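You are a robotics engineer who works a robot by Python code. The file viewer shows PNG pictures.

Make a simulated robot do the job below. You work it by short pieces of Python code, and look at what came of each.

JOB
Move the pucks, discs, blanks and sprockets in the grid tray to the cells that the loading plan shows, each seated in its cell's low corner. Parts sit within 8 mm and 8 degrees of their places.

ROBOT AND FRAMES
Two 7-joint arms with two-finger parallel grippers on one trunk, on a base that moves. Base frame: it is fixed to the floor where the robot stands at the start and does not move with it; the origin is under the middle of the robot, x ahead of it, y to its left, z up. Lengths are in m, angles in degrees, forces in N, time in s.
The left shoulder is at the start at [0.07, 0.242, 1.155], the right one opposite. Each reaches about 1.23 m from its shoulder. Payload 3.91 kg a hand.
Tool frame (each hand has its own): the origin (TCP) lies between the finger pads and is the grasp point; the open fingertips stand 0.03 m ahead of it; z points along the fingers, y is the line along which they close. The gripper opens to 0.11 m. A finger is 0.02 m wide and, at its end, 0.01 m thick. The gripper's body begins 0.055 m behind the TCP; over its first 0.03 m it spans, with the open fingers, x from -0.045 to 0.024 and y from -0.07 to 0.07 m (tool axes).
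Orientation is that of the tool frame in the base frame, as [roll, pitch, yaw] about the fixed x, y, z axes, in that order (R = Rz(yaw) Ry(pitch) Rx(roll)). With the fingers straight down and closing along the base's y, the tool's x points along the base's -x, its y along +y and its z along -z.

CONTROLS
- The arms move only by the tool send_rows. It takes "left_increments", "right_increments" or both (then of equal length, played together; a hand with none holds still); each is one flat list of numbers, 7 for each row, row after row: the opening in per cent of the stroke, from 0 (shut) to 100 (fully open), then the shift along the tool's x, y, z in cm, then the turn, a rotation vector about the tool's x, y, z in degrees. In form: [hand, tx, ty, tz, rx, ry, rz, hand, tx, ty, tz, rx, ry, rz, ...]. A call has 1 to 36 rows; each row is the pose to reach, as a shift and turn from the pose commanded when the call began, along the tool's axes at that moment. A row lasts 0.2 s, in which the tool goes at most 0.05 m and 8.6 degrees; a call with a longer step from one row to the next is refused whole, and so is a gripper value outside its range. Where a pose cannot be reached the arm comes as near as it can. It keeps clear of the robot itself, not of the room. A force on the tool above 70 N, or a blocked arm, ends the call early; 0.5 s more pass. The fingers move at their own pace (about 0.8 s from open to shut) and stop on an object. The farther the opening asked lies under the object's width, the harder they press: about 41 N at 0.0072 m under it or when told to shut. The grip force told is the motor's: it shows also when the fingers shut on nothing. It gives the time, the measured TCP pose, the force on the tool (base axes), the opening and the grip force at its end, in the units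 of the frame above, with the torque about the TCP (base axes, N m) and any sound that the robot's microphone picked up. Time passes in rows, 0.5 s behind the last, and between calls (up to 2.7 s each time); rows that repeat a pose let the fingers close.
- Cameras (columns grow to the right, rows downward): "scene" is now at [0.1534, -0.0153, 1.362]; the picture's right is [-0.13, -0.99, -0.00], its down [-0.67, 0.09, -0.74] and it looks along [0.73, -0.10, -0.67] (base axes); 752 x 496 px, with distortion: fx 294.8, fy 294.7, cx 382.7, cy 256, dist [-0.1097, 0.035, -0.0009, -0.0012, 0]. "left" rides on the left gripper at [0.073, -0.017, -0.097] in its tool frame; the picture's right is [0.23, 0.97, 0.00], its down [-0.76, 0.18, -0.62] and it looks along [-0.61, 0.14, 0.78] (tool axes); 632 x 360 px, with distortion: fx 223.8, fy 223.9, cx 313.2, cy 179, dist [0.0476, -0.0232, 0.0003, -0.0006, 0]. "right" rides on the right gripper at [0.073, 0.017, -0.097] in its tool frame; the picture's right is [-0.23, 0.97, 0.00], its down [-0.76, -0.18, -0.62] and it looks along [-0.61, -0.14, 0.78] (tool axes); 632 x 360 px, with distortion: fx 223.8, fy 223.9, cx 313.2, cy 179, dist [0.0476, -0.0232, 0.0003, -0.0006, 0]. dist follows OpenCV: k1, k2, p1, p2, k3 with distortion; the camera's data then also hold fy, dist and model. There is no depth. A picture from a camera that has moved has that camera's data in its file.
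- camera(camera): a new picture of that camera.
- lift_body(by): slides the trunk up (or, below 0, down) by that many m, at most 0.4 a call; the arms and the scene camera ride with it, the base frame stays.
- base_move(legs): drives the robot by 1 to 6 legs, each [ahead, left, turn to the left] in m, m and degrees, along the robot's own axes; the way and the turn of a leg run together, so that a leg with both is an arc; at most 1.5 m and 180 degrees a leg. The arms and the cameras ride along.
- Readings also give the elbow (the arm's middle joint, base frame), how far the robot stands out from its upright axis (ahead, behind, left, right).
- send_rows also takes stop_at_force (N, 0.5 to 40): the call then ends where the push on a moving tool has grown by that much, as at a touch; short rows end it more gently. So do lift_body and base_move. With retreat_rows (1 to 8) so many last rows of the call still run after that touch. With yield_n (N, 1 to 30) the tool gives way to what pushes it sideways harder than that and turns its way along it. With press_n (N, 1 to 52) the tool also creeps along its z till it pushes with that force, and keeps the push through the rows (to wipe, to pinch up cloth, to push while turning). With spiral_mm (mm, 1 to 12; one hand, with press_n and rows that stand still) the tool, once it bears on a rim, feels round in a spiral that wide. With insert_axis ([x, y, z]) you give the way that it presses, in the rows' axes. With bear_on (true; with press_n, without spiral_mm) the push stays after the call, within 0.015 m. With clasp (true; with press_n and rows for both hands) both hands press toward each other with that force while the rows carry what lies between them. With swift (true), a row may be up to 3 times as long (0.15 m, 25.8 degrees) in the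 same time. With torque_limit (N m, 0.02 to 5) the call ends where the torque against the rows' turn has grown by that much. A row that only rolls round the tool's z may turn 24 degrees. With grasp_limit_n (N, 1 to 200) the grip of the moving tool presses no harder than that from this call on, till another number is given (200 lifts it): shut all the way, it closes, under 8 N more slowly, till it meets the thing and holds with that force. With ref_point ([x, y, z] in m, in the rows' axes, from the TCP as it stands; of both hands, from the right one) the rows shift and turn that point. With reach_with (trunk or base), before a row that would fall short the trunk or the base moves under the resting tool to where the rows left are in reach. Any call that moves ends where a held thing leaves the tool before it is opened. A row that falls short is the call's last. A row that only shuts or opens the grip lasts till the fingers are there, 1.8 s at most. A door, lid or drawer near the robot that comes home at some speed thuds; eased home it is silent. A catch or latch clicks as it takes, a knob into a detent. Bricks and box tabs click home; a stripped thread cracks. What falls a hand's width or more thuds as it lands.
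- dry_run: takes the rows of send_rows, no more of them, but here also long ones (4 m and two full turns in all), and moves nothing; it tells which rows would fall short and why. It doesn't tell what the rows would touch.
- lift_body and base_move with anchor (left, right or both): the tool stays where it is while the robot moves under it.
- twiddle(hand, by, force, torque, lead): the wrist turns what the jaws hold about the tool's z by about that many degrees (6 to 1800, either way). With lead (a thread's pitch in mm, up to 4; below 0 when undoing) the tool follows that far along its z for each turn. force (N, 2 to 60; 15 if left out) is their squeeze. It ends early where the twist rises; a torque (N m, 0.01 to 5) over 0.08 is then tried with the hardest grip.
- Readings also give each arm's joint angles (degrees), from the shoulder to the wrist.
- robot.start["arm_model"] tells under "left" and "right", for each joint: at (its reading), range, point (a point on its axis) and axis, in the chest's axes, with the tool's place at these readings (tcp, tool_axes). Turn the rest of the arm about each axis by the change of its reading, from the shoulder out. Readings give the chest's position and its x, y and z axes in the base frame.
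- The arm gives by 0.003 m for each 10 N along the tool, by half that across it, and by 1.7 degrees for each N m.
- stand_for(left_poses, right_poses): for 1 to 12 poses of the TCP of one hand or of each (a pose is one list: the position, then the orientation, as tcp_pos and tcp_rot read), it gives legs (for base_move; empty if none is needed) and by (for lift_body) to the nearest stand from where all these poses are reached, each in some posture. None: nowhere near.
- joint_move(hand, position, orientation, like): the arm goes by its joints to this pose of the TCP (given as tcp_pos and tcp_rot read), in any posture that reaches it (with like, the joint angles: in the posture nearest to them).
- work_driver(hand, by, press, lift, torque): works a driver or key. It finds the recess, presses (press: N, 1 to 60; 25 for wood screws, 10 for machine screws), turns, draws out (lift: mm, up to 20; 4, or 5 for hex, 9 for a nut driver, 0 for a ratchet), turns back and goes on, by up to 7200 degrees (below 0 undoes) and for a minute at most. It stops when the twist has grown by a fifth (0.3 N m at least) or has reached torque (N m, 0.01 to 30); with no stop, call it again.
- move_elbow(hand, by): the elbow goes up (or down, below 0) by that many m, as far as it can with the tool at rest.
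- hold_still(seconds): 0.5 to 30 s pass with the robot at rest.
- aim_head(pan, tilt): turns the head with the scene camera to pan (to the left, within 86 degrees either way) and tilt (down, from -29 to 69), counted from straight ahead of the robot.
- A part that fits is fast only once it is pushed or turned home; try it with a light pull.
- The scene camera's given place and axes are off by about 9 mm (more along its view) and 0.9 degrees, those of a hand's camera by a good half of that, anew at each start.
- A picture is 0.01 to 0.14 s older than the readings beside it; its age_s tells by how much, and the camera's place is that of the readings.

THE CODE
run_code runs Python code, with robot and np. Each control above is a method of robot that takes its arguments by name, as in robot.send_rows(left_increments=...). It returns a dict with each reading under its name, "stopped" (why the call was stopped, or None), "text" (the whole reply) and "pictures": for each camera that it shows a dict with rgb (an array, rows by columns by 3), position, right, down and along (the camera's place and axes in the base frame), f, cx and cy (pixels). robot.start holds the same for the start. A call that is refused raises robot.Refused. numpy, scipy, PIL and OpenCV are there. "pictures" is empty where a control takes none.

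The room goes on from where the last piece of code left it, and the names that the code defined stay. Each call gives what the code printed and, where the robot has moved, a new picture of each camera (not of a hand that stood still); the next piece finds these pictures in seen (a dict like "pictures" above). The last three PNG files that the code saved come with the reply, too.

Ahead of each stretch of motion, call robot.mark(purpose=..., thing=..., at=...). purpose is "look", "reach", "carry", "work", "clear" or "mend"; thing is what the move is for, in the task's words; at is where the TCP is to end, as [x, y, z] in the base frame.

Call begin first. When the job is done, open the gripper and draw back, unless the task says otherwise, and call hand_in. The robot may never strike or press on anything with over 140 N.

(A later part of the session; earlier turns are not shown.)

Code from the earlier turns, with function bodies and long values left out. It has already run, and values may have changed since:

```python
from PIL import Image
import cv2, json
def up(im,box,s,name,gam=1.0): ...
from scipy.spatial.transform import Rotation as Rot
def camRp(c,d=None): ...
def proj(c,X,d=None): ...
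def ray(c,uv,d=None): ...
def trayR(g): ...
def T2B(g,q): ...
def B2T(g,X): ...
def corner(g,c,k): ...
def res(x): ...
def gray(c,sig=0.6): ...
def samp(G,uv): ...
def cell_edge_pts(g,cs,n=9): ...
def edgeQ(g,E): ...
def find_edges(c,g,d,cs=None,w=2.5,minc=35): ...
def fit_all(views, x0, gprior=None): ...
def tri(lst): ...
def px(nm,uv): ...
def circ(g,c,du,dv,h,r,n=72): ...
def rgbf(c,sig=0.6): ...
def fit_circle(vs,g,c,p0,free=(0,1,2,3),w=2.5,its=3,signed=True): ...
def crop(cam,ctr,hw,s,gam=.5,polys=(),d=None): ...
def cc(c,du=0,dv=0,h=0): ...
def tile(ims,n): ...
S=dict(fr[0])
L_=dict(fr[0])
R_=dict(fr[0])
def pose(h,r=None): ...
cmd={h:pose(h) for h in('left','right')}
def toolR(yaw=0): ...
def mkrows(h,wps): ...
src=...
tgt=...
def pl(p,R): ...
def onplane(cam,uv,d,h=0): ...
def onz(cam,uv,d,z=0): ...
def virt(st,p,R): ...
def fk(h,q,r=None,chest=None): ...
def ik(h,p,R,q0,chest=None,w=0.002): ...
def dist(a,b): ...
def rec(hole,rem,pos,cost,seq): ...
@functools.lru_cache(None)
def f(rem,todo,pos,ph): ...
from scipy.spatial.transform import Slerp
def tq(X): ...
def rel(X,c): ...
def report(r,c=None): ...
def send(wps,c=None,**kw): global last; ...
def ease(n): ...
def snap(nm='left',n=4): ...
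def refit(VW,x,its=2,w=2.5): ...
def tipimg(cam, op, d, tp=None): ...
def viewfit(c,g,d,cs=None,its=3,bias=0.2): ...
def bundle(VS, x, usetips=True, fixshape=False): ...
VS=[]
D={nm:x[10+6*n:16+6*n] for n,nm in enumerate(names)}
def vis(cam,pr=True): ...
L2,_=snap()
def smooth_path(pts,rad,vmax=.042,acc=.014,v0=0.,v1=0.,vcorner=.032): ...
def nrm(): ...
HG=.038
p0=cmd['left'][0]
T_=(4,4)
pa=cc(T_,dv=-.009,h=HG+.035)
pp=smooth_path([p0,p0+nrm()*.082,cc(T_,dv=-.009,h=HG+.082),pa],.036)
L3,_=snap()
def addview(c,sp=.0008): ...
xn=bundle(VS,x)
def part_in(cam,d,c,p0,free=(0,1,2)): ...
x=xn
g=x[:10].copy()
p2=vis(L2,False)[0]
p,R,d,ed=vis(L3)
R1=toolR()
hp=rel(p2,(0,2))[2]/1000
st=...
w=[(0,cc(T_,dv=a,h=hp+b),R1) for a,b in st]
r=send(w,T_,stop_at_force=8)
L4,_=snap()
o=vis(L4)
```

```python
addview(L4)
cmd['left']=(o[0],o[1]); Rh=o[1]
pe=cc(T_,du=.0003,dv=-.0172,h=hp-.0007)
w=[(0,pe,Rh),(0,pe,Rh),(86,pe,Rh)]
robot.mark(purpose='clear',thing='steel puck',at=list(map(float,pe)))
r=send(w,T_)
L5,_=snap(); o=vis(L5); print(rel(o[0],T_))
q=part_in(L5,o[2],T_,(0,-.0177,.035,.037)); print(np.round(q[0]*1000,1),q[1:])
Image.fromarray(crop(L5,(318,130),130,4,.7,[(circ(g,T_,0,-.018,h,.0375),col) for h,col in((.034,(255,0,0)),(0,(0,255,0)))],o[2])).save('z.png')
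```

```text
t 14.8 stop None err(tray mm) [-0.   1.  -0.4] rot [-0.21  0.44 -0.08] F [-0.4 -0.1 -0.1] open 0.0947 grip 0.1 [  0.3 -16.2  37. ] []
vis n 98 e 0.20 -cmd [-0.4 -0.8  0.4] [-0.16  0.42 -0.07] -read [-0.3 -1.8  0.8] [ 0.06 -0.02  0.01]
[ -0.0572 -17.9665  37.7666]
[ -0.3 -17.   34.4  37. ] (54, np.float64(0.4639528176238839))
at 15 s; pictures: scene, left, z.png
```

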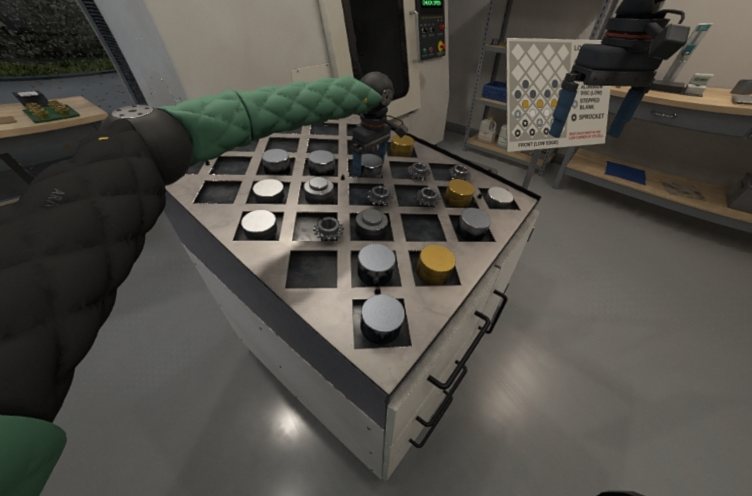

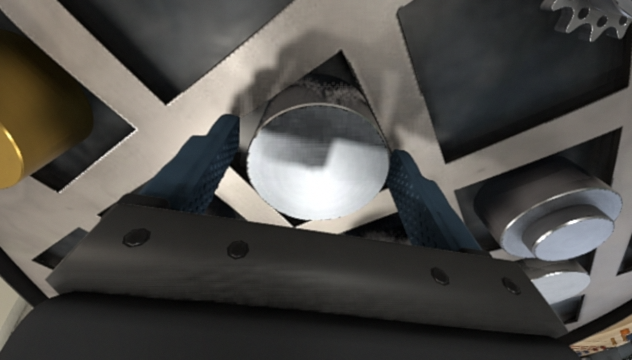

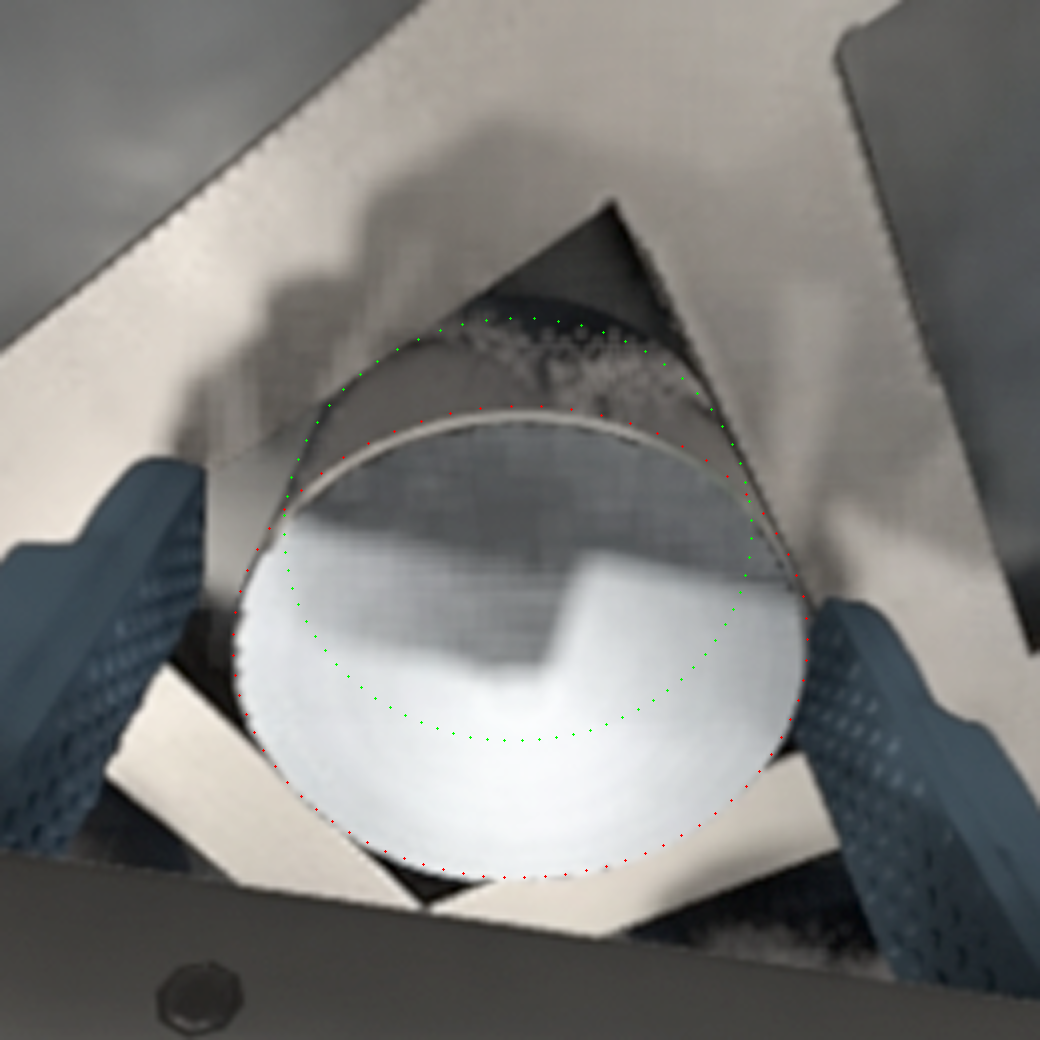

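```python
NAME=dict(steel='steel puck',brass='brass puck',alu='aluminium disc',step='stepped blank',spr='sprocket')
HGR=dict(steel=.038,brass=.038,alu=.0335,step=.036,spr=.0535)
OPEN=dict(steel=86,brass=86,alu=86,step=86,spr=58)
V0=dict(steel=0,brass=0,alu=0,step=0,spr=-.0426)
SEAT=dict(steel=-.0178,brass=-.0178,alu=-.0178,step=-.0178,spr=-.0426)
TOP=dict(steel=(.035,.037),brass=(.035,.037),alu=(.015,.037),step=(.0225,.037),spr=(.033,.022))
ST=dict(op=86)
def blend(p,R,k=.5):
    pc,Rc=cmd['left']
    cmd['left']=(pc+k*(p-pc),Rot.from_rotvec(k*Rot.from_matrix(R@Rc.T).as_rotvec()).as_matrix()@Rc)
def look(c,k=.5,add=True):
    cam,_=snap(n=3); o=vis(cam); t=rel(o[0],c); print('  tcp in cell',np.round(t,1))
    if add: VS.append(dict(c=cam,n=1,ed=o[3]))
    if k: blend(o[0],o[1],k)
    ST.update(cam=cam,o=o,t=t/1000); return t/1000
def withrot(pp,R1,ops,n=4):
    sl=Slerp([0,1],Rot.from_matrix([cmd['left'][1],R1]))
    return [(ops[k] if np.ndim(ops) else ops,p,sl(float(np.clip((k-1)/n,0,1))).as_matrix()) for k,p in enumerate(pp)]
def check(w):
    t=robot.dry_run(left_increments=mkrows('left',w))['text']
    if 'every' not in t: raise Exception(t)
def pick(c,close=True):
    k=src[c]; p0=cmd['left'][0]; p1=cc(c,dv=V0[k],h=HGR[k]); n=nrm(); hc=.092
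    pp=smooth_path([p0,p0+n*(hc-tq(p0)[2]),p1+n*(hc-HGR[k]),p1],.026,vmax=.046,acc=.016)
    m=len(pp); ops=[ST['op']+(OPEN[k]-ST['op'])*np.clip((i-2)/max(1,m-8),0,1) for i in range(m)]
    w=withrot(pp,toolR(),ops)+[(OPEN[k],p1,toolR())]+([(0,p1,toolR())] if close else [])
    check(w); robot.mark(purpose='reach',thing=NAME[k],at=list(map(float,p1)))
    r=send(w,c); t=look(c)
    ST.update(kind=k,dv=t[1]-V0[k],h=t[2],op=OPEN[k])
    q=part_in(ST['cam'],ST['o'][2],c,(0,V0[k])+TOP[k],free=(0,1)); print('  part',np.round(q[0]*1000,1),q[1:])
    return r
def carry(c,over=0.):
    k=ST['kind']; assert tgt[c]==k
    p0=cmd['left'][0]; n=nrm(); h=ST['h']; v=SEAT[k]+ST['dv']-over; lift=.078
    pe=cc(c,dv=v,h=h-.0003)
    pp=list(smooth_path([p0,p0+n*lift,cc(c,dv=v+.009,h=h+lift),cc(c,dv=v+.009,h=h+.012)],.034,v1=.010))
    pp+=[cc(c,dv=v+.0075,h=h+.0055),cc(c,dv=v+.004,h=h+.0025),cc(c,dv=v+.001,h=h+.0015),pe,pe]
    w=withrot(pp,toolR(),0)
    check(w); robot.mark(purpose='carry',thing=NAME[k],at=list(map(float,pe)))
    r=send(w,c); t=look(c,k=0)
    ST['gap']=np.array([0-t[0],SEAT[k]+ST['dv']-t[1],h-t[2]]); print('  rows',len(w),'to go',np.round(ST['gap']*1000,1),'torque',r['left_ft_torque'],'j',r['left_joint angles'])
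    return r
def release(c,fix=None):
    k=ST['kind']; p,R=cmd['left']; w=[]
    if fix is not None:
        p=p+trayR(g)@np.array(fix); w=[(0,p,R)]
    w+=[(OPEN[k],p,R)]
    robot.mark(purpose='clear',thing=NAME[k],at=list(map(float,p)))
    r=send(w,c); look(c)
    q=part_in(ST['cam'],ST['o'][2],c,(0,SEAT[k])+TOP[k],free=(0,1)); print('  placed',c,k,np.round(q[0]*1000,1),q[1:])
    DONE[c]=(k,q[0],ST['cam'],ST['o'][2])
DONE={(4,4):('steel',q[0],L5,o[2])}
addview(L5); blend(o[0],o[1],.7)
r=pick((2,4))
```

```text
t 18.1 stop None err(tray mm) [-0.6  2.1 -0.1] rot [-0.2   0.2   0.01] F [ 1.4 -1.2  0.1] open 0.0746 grip 41.0 [-0.6  2.1 35.9] []
vis n 124 e 0.16 -cmd [-0.5 -0.3  0.3] [-0.28  0.23  0.06] -read [ 0.2 -2.5  0.4] [-0.08  0.03  0.06]
  tcp in cell [-0.5 -0.3 36.3]
  part [-0.7 -1.8 22.5 37. ] (71, np.float64(0.2688163218777176))
at 18 s; pictures: scene, left
```

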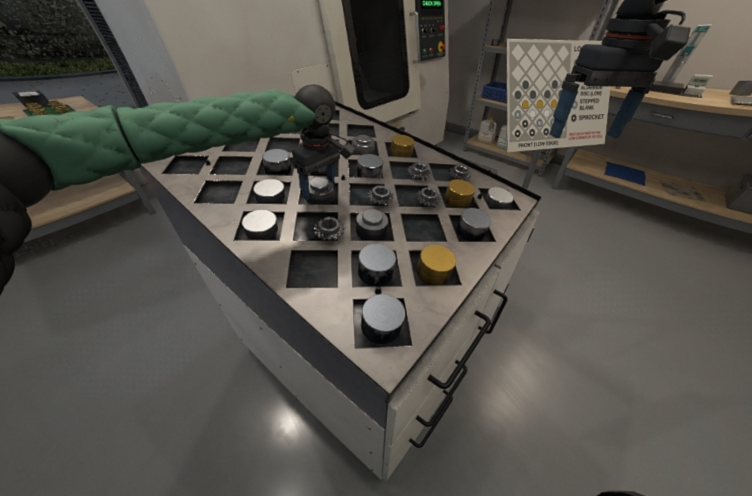

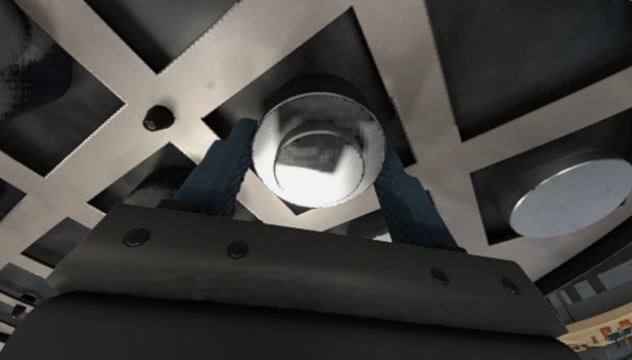

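```python
r=carry((0,2))
```

```text
t 22.1 stop None err(tray mm) [-0.6  4.3 -0.3] rot [ 0.   -0.22 -0.09] F [  3.5   1.4 -15.7] open 0.0746 grip 40.9 [ -0.6 -13.9  35.7] []
vis n 81 e 0.18 -cmd [0.1 1.5 0.5] [ 0.12 -0.13 -0.03] -read [ 0.7 -2.8  0.8] [0.12 0.08 0.06]
  tcp in cell [  0.1 -16.7  36.5]
  rows 18 to go [-0.1 -1.5 -0.2] torque [-0.03, -0.19, -0.01] j [95.6, 37.5, -95.8, 128.6, -93.8, 90.0, -45.7]
at 22 s; pictures: scene, left
```

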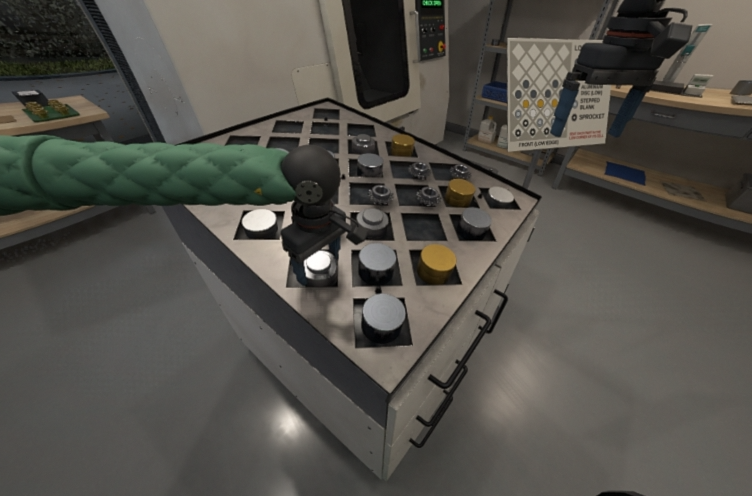

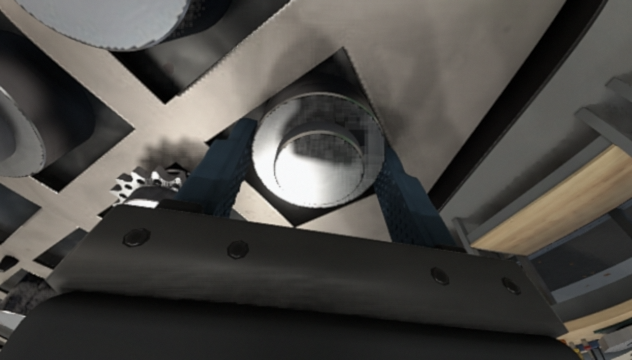

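```python
release((0,2),fix=(.0006,0,-.001))
r=pick((1,1))
```

```text
t 23.6 stop None err(tray mm) [-1.5  2.6 -1.1] rot [-0.1   0.16 -0.29] F [-0.3 -0.3  0. ] open 0.0947 grip 0.1 [ -0.9 -15.5  33.9] []
vis n 78 e 0.16 -cmd [-0.3  1.2 -0.7] [-0.09  0.21 -0.09] -read [ 1.2 -1.4  0.4] [0.01 0.05 0.2 ]
  tcp in cell [  0.3 -16.9  34.3]
  placed (0, 2) step [ -0.  -17.   22.5  37. ] (65, np.float64(0.35321728526181634))
t 26.8 stop None err(tray mm) [-2.   0.4 -0.3] rot [ 0.3  -0.14 -0.29] F [ 0.5 -0.9 -0.1] open 0.0747 grip 40.9 [-2.   0.4 37.7] []
vis n 87 e 0.22 -cmd [-0.6 -0.3  0.4] [ 0.01 -0.06 -0.11] -read [ 1.3 -0.7  0.7] [-0.29  0.08  0.18]
  tcp in cell [-0.6 -0.3 38.4]
  part [-0.9 -1.6 35.  37. ] (58, np.float64(0.2378249198795903))
at 27 s; pictures: scene, left
```

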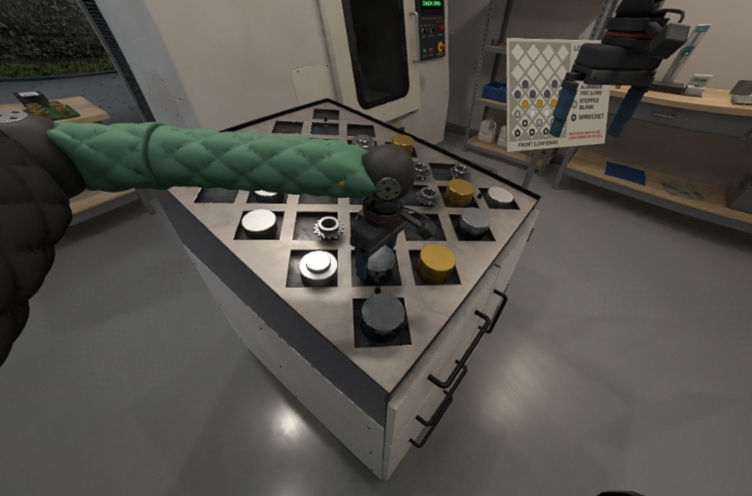

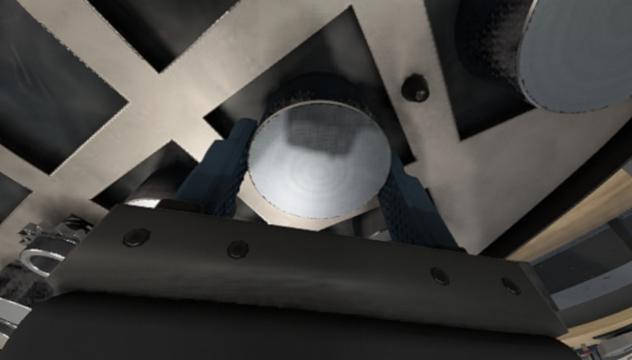

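```python
def update():
    global x,g
    # keep the commanded pose fixed relative to the tray at the present place
    q=tq(cmd['left'][0]); Rr=trayR(g).T@cmd['left'][1]
    p0,R0=vis(ST['cam'],False)[:2]; t0=tq(p0)
    x=bundle(VS,x); g=x[:10].copy()
    p1,R1=vis(ST['cam'],False)[:2]
    cmd['left']=(cmd['left'][0]+p1-p0,R1@R0.T@cmd['left'][1]); print('shift',np.round((p1-p0)*1000,1))
update()
t=rel(vis(ST['cam'])[0],(1,1))/1000; print(t*1000); ST.update(dv=t[1],h=t[2])
for k in('steel','brass','alu','step'): SEAT[k]=-.0172
def carry(c,over=0.,du=.0003):
    k=ST['kind']; assert tgt[c]==k
    p0=cmd['left'][0]; n=nrm(); h=ST['h']; v=SEAT[k]+ST['dv']-over; lift=.078
    pe=cc(c,du,v,h-.0009)
    pp=list(smooth_path([p0,p0+n*lift,cc(c,du,v+.009,h+lift),cc(c,du,v+.009,h+.012)],.034,v1=.010))
    pp+=[cc(c,du,v+.007,h+.005),cc(c,du,v+.003,h+.002),cc(c,du,v,h+.001),pe,pe]
    w=withrot(pp,toolR(),0)
    check(w); robot.mark(purpose='carry',thing=NAME[k],at=list(map(float,pe)))
    r=send(w,c); t=look(c,k=0)
    ST['gap']=np.array([du-t[0],SEAT[k]+ST['dv']-t[1],h-t[2]]); print('  rows',len(w),'to go',np.round(ST['gap']*1000,1),'torque',r['left_ft_torque'],'j',r['left_joint angles'])
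    return r
r=carry((2,4))
```

```text
[ 0.4621 -0.0531  0.9035] [-46.6034   7.0695  -0.0696] [90.9403 90.8912 70.9959 70.9734] sd [0.5474 0.5783 0.7776] [0.0747 0.0924 0.0781]
[[ -5.4655   2.241    3.9288 -15.1811   6.9209 -11.4205]
 [ -1.5892   0.3698   5.8589   3.8686  -5.6301   2.0836]
 [  1.2085  -2.1473   0.8873   5.8388   3.5691  -2.2103]] [0.1766 0.1967 0.1805]
tips [ 0.4 -1.1  0.6  1.1 -0.2 -0.  -0.5  0.1 -0.  -0.5  0.1  0.5 -0.2  0.4  0.4 -0.3]
shift [-0.2  0.4 -0.3]
vis n 87 e 0.22 -cmd [-0.3 -0.1  0.2] [ 0.   -0.03 -0.06] -read [ 0.9 -0.6  0.4] [-0.21  0.09  0.17]
[-0.6946 -0.2795 38.3021]
t 30.5 stop None err(tray mm) [ 0.6  2.  -0.6] rot [ 0.33 -0.16 -0.2 ] F [  0.3   2.1 -13.2] open 0.0747 grip 41.2 [  0.9 -15.5  36.8] []
vis n 133 e 0.16 -cmd [-0.   0.5  0.8] [ 0.27 -0.1  -0.08] -read [-0.6 -1.4  1.4] [-0.06  0.05  0.11]
  tcp in cell [  0.3 -16.9  38.2]
  rows 18 to go [ 0.  -0.5  0.1] torque [0.01, -0.02, 0.01] j [95.1, 28.9, -94.3, 94.1, -93.1, 89.7, -71.6]
at 31 s; pictures: scene, left
```

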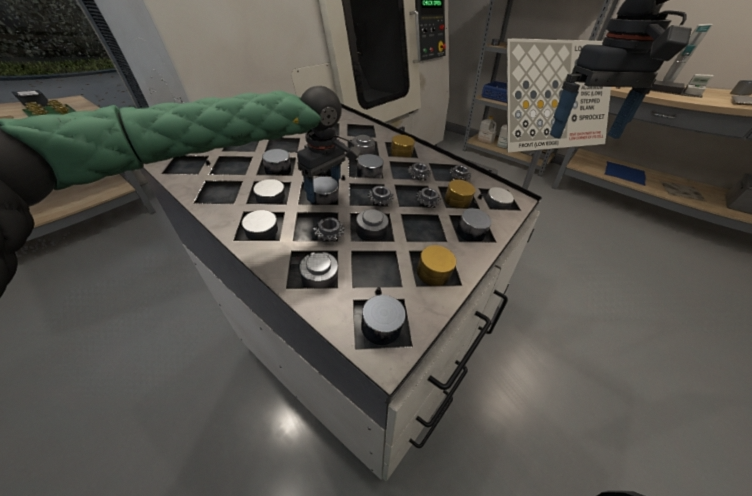

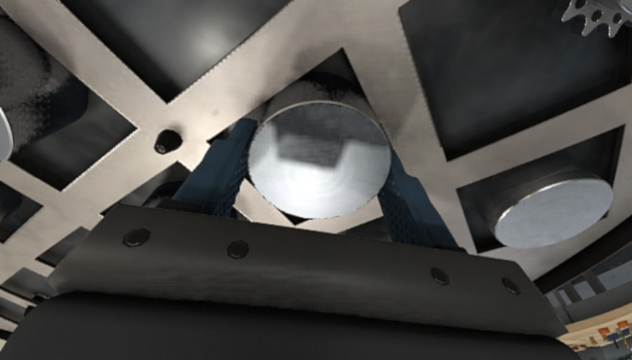

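```python
release((2,4))
r=pick((1,3))
Image.fromarray(crop(ST['cam'],(318,130),130,4,.7)).save('z.png')
```

```text
t 31.9 stop None err(tray mm) [-1.1  0.5  0.5] rot [ 0.23 -0.05 -0.2 ] F [ 0.2 -0.5 -0. ] open 0.095 grip 0.0 [ -0.8 -17.   37.9] []
vis n 120 e 0.21 -cmd [-0.3 -0.1  1.1] [ 0.14 -0.05 -0.11] -read [ 0.8 -0.5  0.6] [-0.09  0.    0.08]
  tcp in cell [  0.  -17.5  38.5]
  placed (2, 4) steel [ -0.1 -18.1  35.   37. ] (60, np.float64(0.4138087618550037))
t 35.0 stop None err(tray mm) [-0.3  1.6 -1.4] rot [-0.27 -0.04 -0.1 ] F [ 0.9 -0.4  0.8] open 0.0455 grip 41.1 [ -0.3 -41.   52.1] []
vis n 131 e 0.13 -cmd [ 0.4  0.4 -0.2] [-0.2   0.04 -0.12] -read [ 0.7 -1.2  1.2] [ 0.07  0.08 -0.03]
  tcp in cell [  0.4 -42.2  53.3]
  part [  0.5 -42.9  33.   22. ] (68, np.float64(0.6197243056743614))
at 35 s; pictures: scene, left, z.png
```

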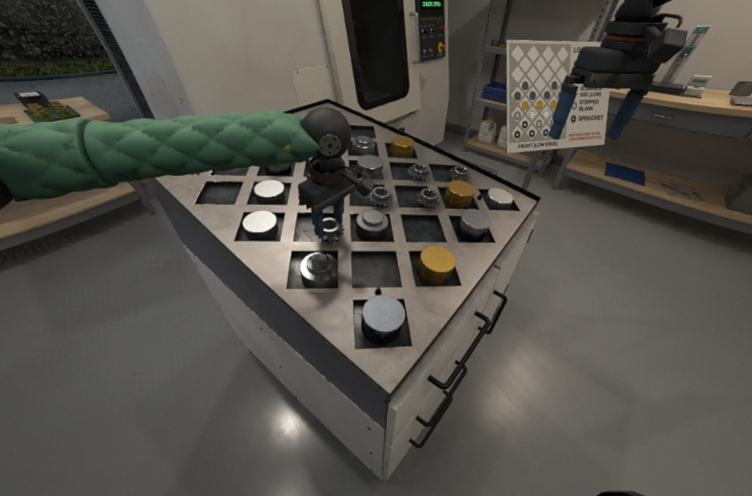

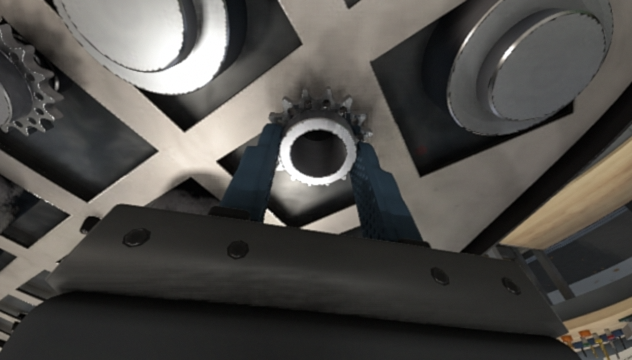

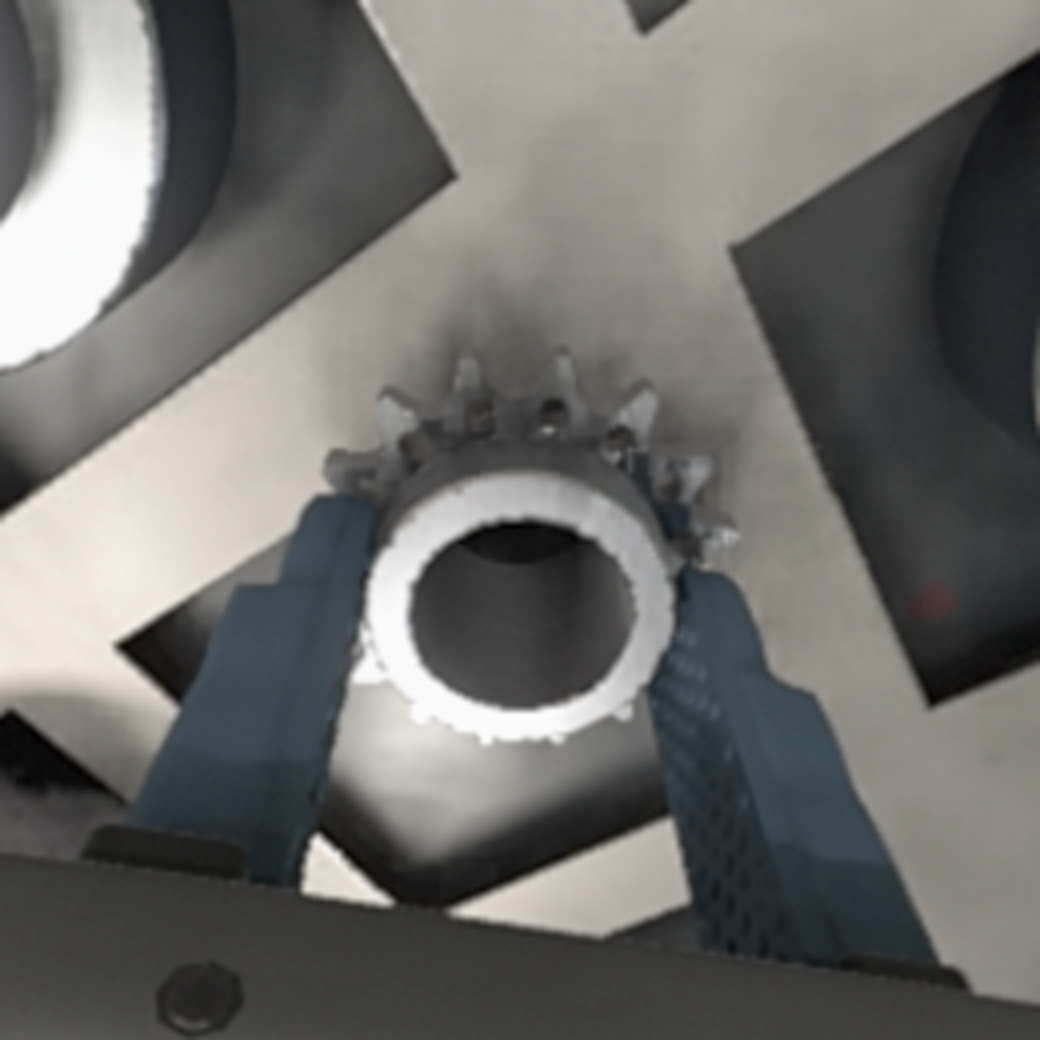

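```python
cam=ST['cam']; d=ST['o'][2]
ims=[crop(cam,(45,90),70,6,.5,[(circ(g,(3,3),0,-.0426,h,r_),col) for h,r_,col in((0,.02,(255,0,0)),(-.015,.02,(0,255,0)))],d)]
c_,d_=DONE[(2,4)][2:]
ims.append(cv2.resize(crop(L_,proj(L_,cc((4,2),dv=-.043,h=.0),D['left'])[0],35,12,.6,[(circ(g,(4,2),0,-.0426,h,r_),col) for h,r_,col in((0,.02,(255,0,0)),(-.015,.02,(0,255,0)))],D['left']),(840,840)))
Image.fromarray(tile(ims,2)).save('z.png')
```

```text
at 35 s; pictures: z.png
```

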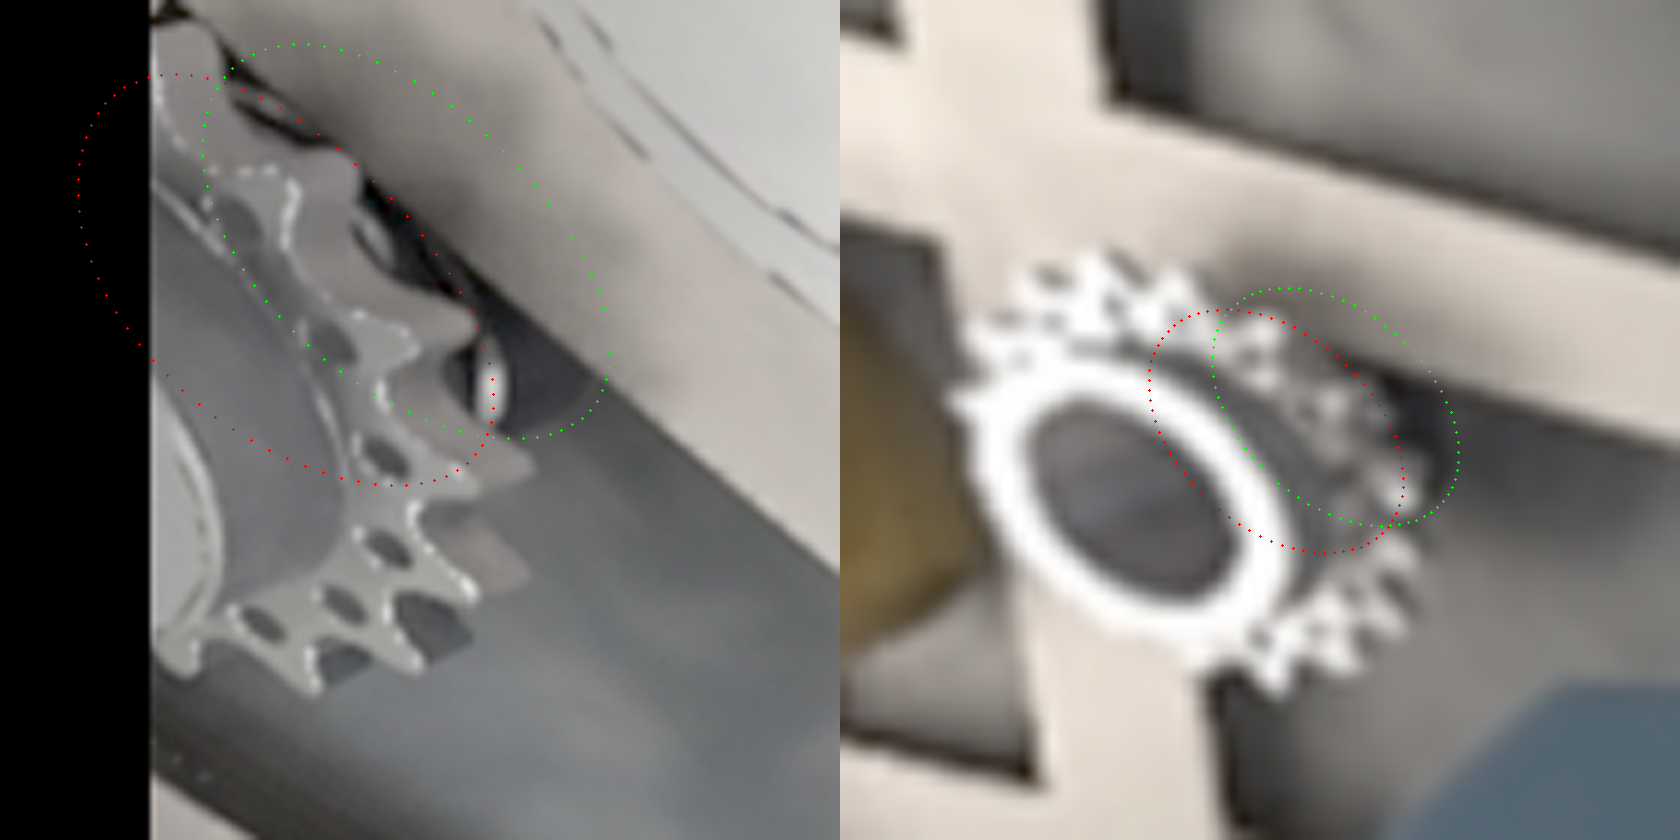

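```python
def carry(c,over=0.,du=.0003):
    k=ST['kind']; assert tgt[c]==k
    p0=cmd['left'][0]; n=nrm(); h=ST['h']; v=SEAT[k]+ST['dv']-over; lift=.078
    pe=cc(c,du,v,h-(.0009 if k in('steel','brass','step') else .0004))
    top=p0+n*lift+(trayR(g)[:,1]*.008 if k=='spr' else 0)
    pp=list(smooth_path([p0,top,cc(c,du,v+.009,h+lift),cc(c,du,v+.009,h+.012)],.034,v1=.010))
    pp+=[cc(c,du,v+.007,h+.005),cc(c,du,v+.003,h+.002),cc(c,du,v,h+.001),pe,pe]
    w=withrot(pp,toolR(),0)
    check(w); robot.mark(purpose='carry',thing=NAME[k],at=list(map(float,pe)))
    r=send(w,c); t=look(c,k=0)
    ST['gap']=np.array([du-t[0],SEAT[k]+ST['dv']-t[1],h-t[2]]); print('  rows',len(w),'to go',np.round(ST['gap']*1000,1),'torque',r['left_ft_torque'],'j',r['left_joint angles'])
    return r
r=carry((1,1))
```

```text
t 38.3 stop None err(tray mm) [ 1.1  1.4 -0.3] rot [-0.27 -0.03  0.  ] F [-0.1 -0.8  1.4] open 0.0455 grip 40.8 [  1.4 -40.8  52.6] []
vis n 112 e 0.23 -cmd [ 0.3 -0.7  0.9] [-0.3   0.05 -0.04] -read [-0.8 -2.1  1.1] [-0.03  0.08 -0.05]
  tcp in cell [  0.6 -43.   53.7]
  rows 16 to go [-0.3  0.7 -0.5] torque [-0.04, -0.07, 0.04] j [95.1, 20.1, -94.6, 121.5, -91.9, 90.5, -35.5]
at 38 s; pictures: scene, left
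```

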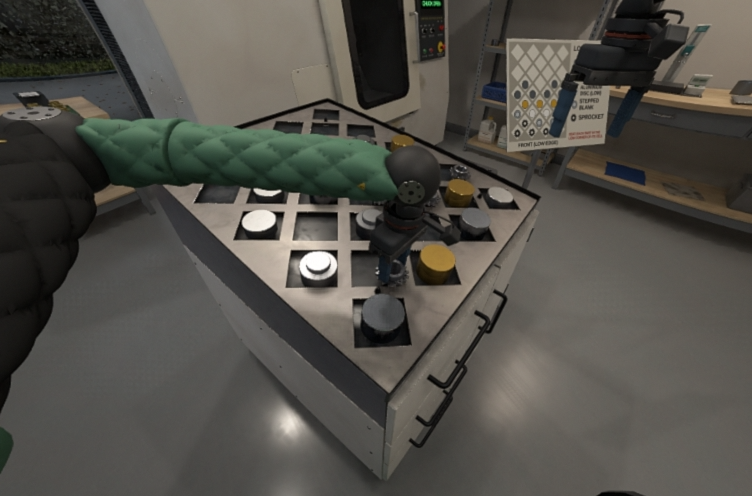

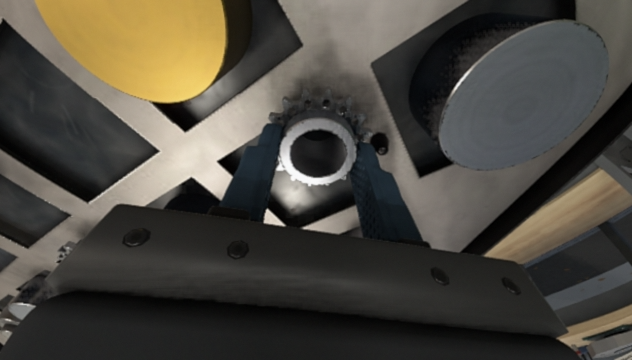

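```python
release((1,1))
r=pick((2,2))
```

```text
t 39.1 stop None err(tray mm) [ 1.1  1.8 -0.8] rot [-0.17 -0.12  0.1 ] F [-0.2  0.3 -0. ] open 0.0637 grip 0.0 [  1.4 -40.5  52.1] []
vis n 107 e 0.23 -cmd [ 0.3 -0.4  0.2] [-0.23  0.04  0.23] -read [-0.8 -2.2  1. ] [-0.06  0.16  0.13]
  tcp in cell [  0.6 -42.6  53.1]
  placed (1, 1) spr [  0.9 -43.8  33.   22. ] (60, np.float64(0.703384056204169))
t 42.2 stop None err(tray mm) [-0.2  1.9 -2.1] rot [ 0.03 -0.12  0.1 ] F [-4.1 -1.3 -0.2] open 0.0745 grip 41.3 [-0.2  1.9 33.9] []
vis n 110 e 0.22 -cmd [ 0.3 -0.3 -0.9] [ 0.2  -0.25  0.13] -read [ 0.5 -2.1  1.2] [ 0.17 -0.13  0.02]
  tcp in cell [ 0.3 -0.3 35.1]
  part [ 0.4 -1.6 22.5 37. ] (68, np.float64(0.5096158646222636))
at 42 s; pictures: scene, left
```

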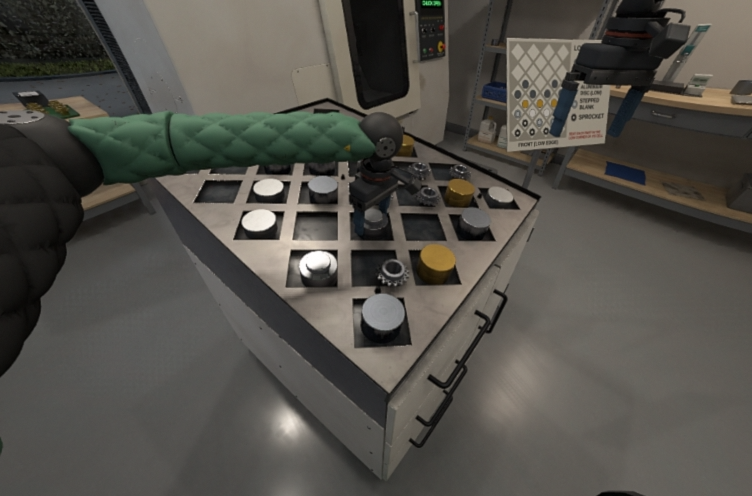

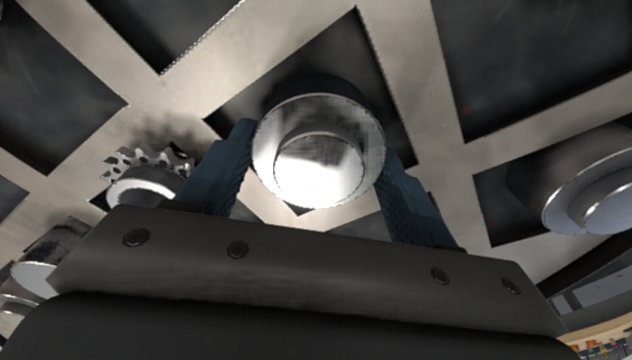

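```python
r=carry((3,1))
```

```text
t 45.5 stop None err(tray mm) [-0.5  1.6  0.8] rot [ 0.03 -0.12  0.1 ] F [ -0.4   1.2 -11.2] open 0.0745 grip 40.8 [ -0.2 -15.9  35.1] []
vis n 105 e 0.20 -cmd [0.  0.6 1.2] [ 0.01 -0.16  0.16] -read [ 0.5 -1.   0.4] [-0.02 -0.04  0.06]
  tcp in cell [  0.3 -16.8  35.5]
  rows 15 to go [-0.  -0.6 -0.3] torque [0.0, -0.06, -0.07] j [93.8, 8.0, -95.3, 95.4, -92.8, 89.1, -49.0]
at 45 s; pictures: scene, left
```

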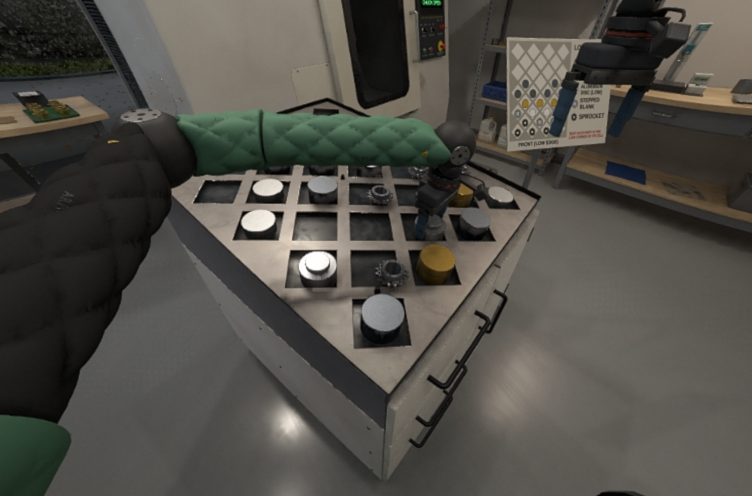

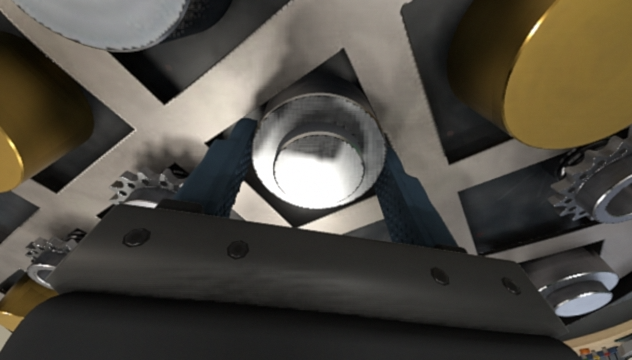

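```python
release((3,1))
r=pick((2,0))
```

```text
t 46.2 stop None err(tray mm) [-0.8  1.3 -0.4] rot [ 0.03 -0.02  0.1 ] F [-0.5 -0.  -0.8] open 0.0946 grip 0.0 [ -0.5 -16.2  33.8] []
vis n 103 e 0.22 -cmd [0.4 0.3 0.4] [-0.01 -0.1   0.15] -read [ 1.2 -1.   0.8] [-0.04 -0.08  0.04]
  tcp in cell [  0.7 -17.2  34.7]
  placed (3, 1) step [ -0.  -17.   22.5  37. ] (70, np.float64(0.36013579145482216))
t 49.4 stop None err(tray mm) [-0.6 -0.7 -1.1] rot [-0.07  0.26 -0.1 ] F [-1.6 -1.  -0.2] open 0.0748 grip 41.1 [-0.6 -0.7 36.9] []
vis n 77 e 0.17 -cmd [-0.1 -0.2 -1.7] [0.17 0.38 0.01] -read [ 0.5  0.5 -0.6] [0.24 0.12 0.1 ]
  tcp in cell [-0.1 -0.2 36.3]
  part [-0.2 -2.8 35.  37. ] (43, np.float64(0.34455377648025703))
at 49 s; pictures: scene, left
```

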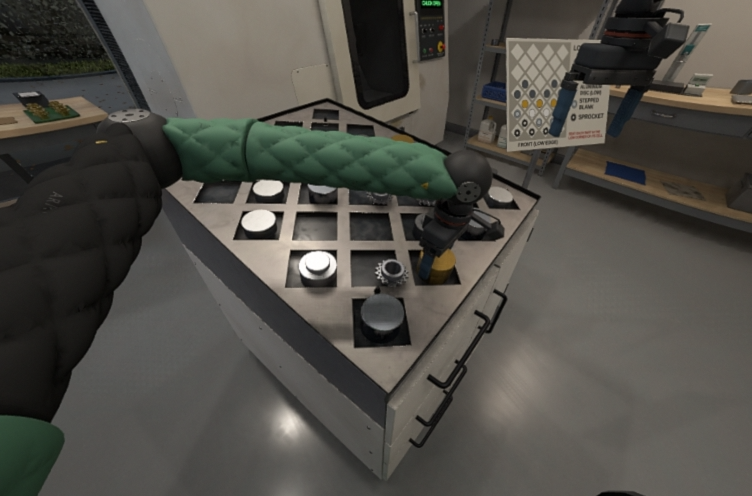

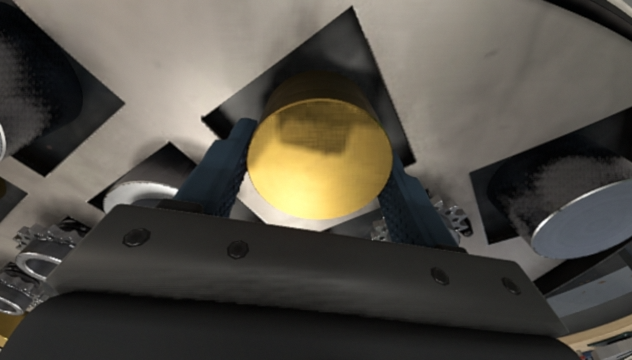

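```python
r=carry((1,3))
```

```text
t 51.4 stop stopped in row 8 (left hand): the held thing left the tool; the commanded pose is now the measured one err(tray mm) [  55.7 -150.7   79.1] rot [ 0.03  0.16 -0.1 ] F [ 0.5 -1.5 -0.1] open 0.0 grip 29.4 [  56.  -168.1  114.5] []
vis n 243 e 0.12 -cmd [  56.  -151.4   79.7] [0.12 0.21 0.08] -read [ 0.3 -0.6  0.6] [0.09 0.05 0.17]
  tcp in cell [  56.3 -168.8  115.1]
  rows 18 to go [-56.  151.4 -78.8] torque [0.02, -0.05, -0.03] j [98.5, 19.9, -91.1, 112.5, -87.3, 93.5, -44.3]
at 51 s; pictures: scene, left
```

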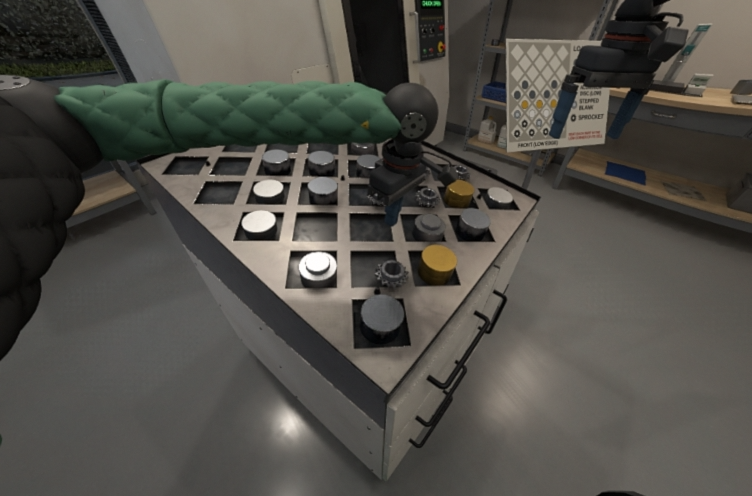

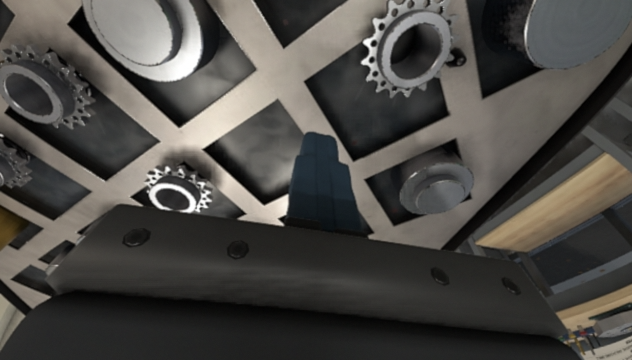

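```python
print(r['text'])
cmd['left']=(ST['o'][0],ST['o'][1])
Sn,_=snap('scene',6); dS=viewfit(Sn,g,x[10:16],bias=.18)[0]; dS0=viewfit(S,g,x[10:16],bias=.18)[0]
Rn,_=snap('right',6); dR=viewfit(Rn,g,x[22:28],bias=.18)[0]
for cam,d in((S,dS0),(Sn,dS)):
    q=fit_circle([(cam,d)],g,(2,0),(0,0,.035,.037),free=(0,1,3),w=4); print(np.round(q[0]*1000,1),q[1:])
ims=[crop(cam,proj(cam,cc((2,0),h=.015),d)[0],40,10,.6,[(circ(g,(2,0),0,0,.035,.037),(255,0,0))],d) for cam,d in((S,dS0),(Sn,dS))]
ims+=[crop(cam,(480,30),50,8,.6) for cam in(R_,Rn)]
Image.fromarray(tile(ims,2)).save('z.png')
up(VS[-2]['c']['rgb'],(200,40,440,240),5,'l.png',0.8)
```

```text
time_s: 51.4
left_tcp_pos: [0.6281, -0.0982, 1.0302]
left_tcp_rot: [179.9, 7.1, -136.7]
left_wrist_force: [-0.7, -1.4, -0.3]
left_ft_torque: [0.02, -0.05, -0.03]
left_opening: 0.0
left_grip_force: 29.4
left_joint angles: [98.5, 19.9, -91.1, 112.5, -87.3, 93.5, -44.3]
left_elbow: [0.5827, 0.3912, 1.2311]
right_tcp_pos: [0.6055, -0.4302, 1.2128]
right_tcp_rot: [179.7, 0.0, 179.9]
right_wrist_force: [-1.2, 0.6, 0.4]
right_ft_torque: [-0.01, 0.01, -0.01]
right_opening: 0.1099
right_grip_force: 0.0
right_joint angles: [-12.9, 122.2, 25.1, 116.8, -58.0, 83.8, -144.1]
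right_elbow: [0.1711, -0.6932, 1.446]
left joints allow a turn about the tool's z of: [120.0, -220.0]
trunk travel left (down, up): [-0.601, 0.339]
robot x, y, heading: [0.0037, -0.0004, -0.0]
stands out: [0.69, 0.27, 0.454, 0.799]
chest position: [0.0095, -0.0052, 1.1551]
chest axes: [[1.0, 0.0005, -0.0085], [-0.0005, 1.0, 0.0051], [0.0085, -0.0051, 1.0]]
head pan, tilt: [-7.7, 41.8]
stopped in row 8 (left hand): the held thing left the tool; the commanded pose is now the measured one
[-2.4 -2.1 35.  36.9] (44, np.float64(0.10346802364174437))
[ 1.4 -4.8 35.  36.7] (47, np.float64(0.08351502643033877))
at 51 s; pictures: z.png, l.png
```

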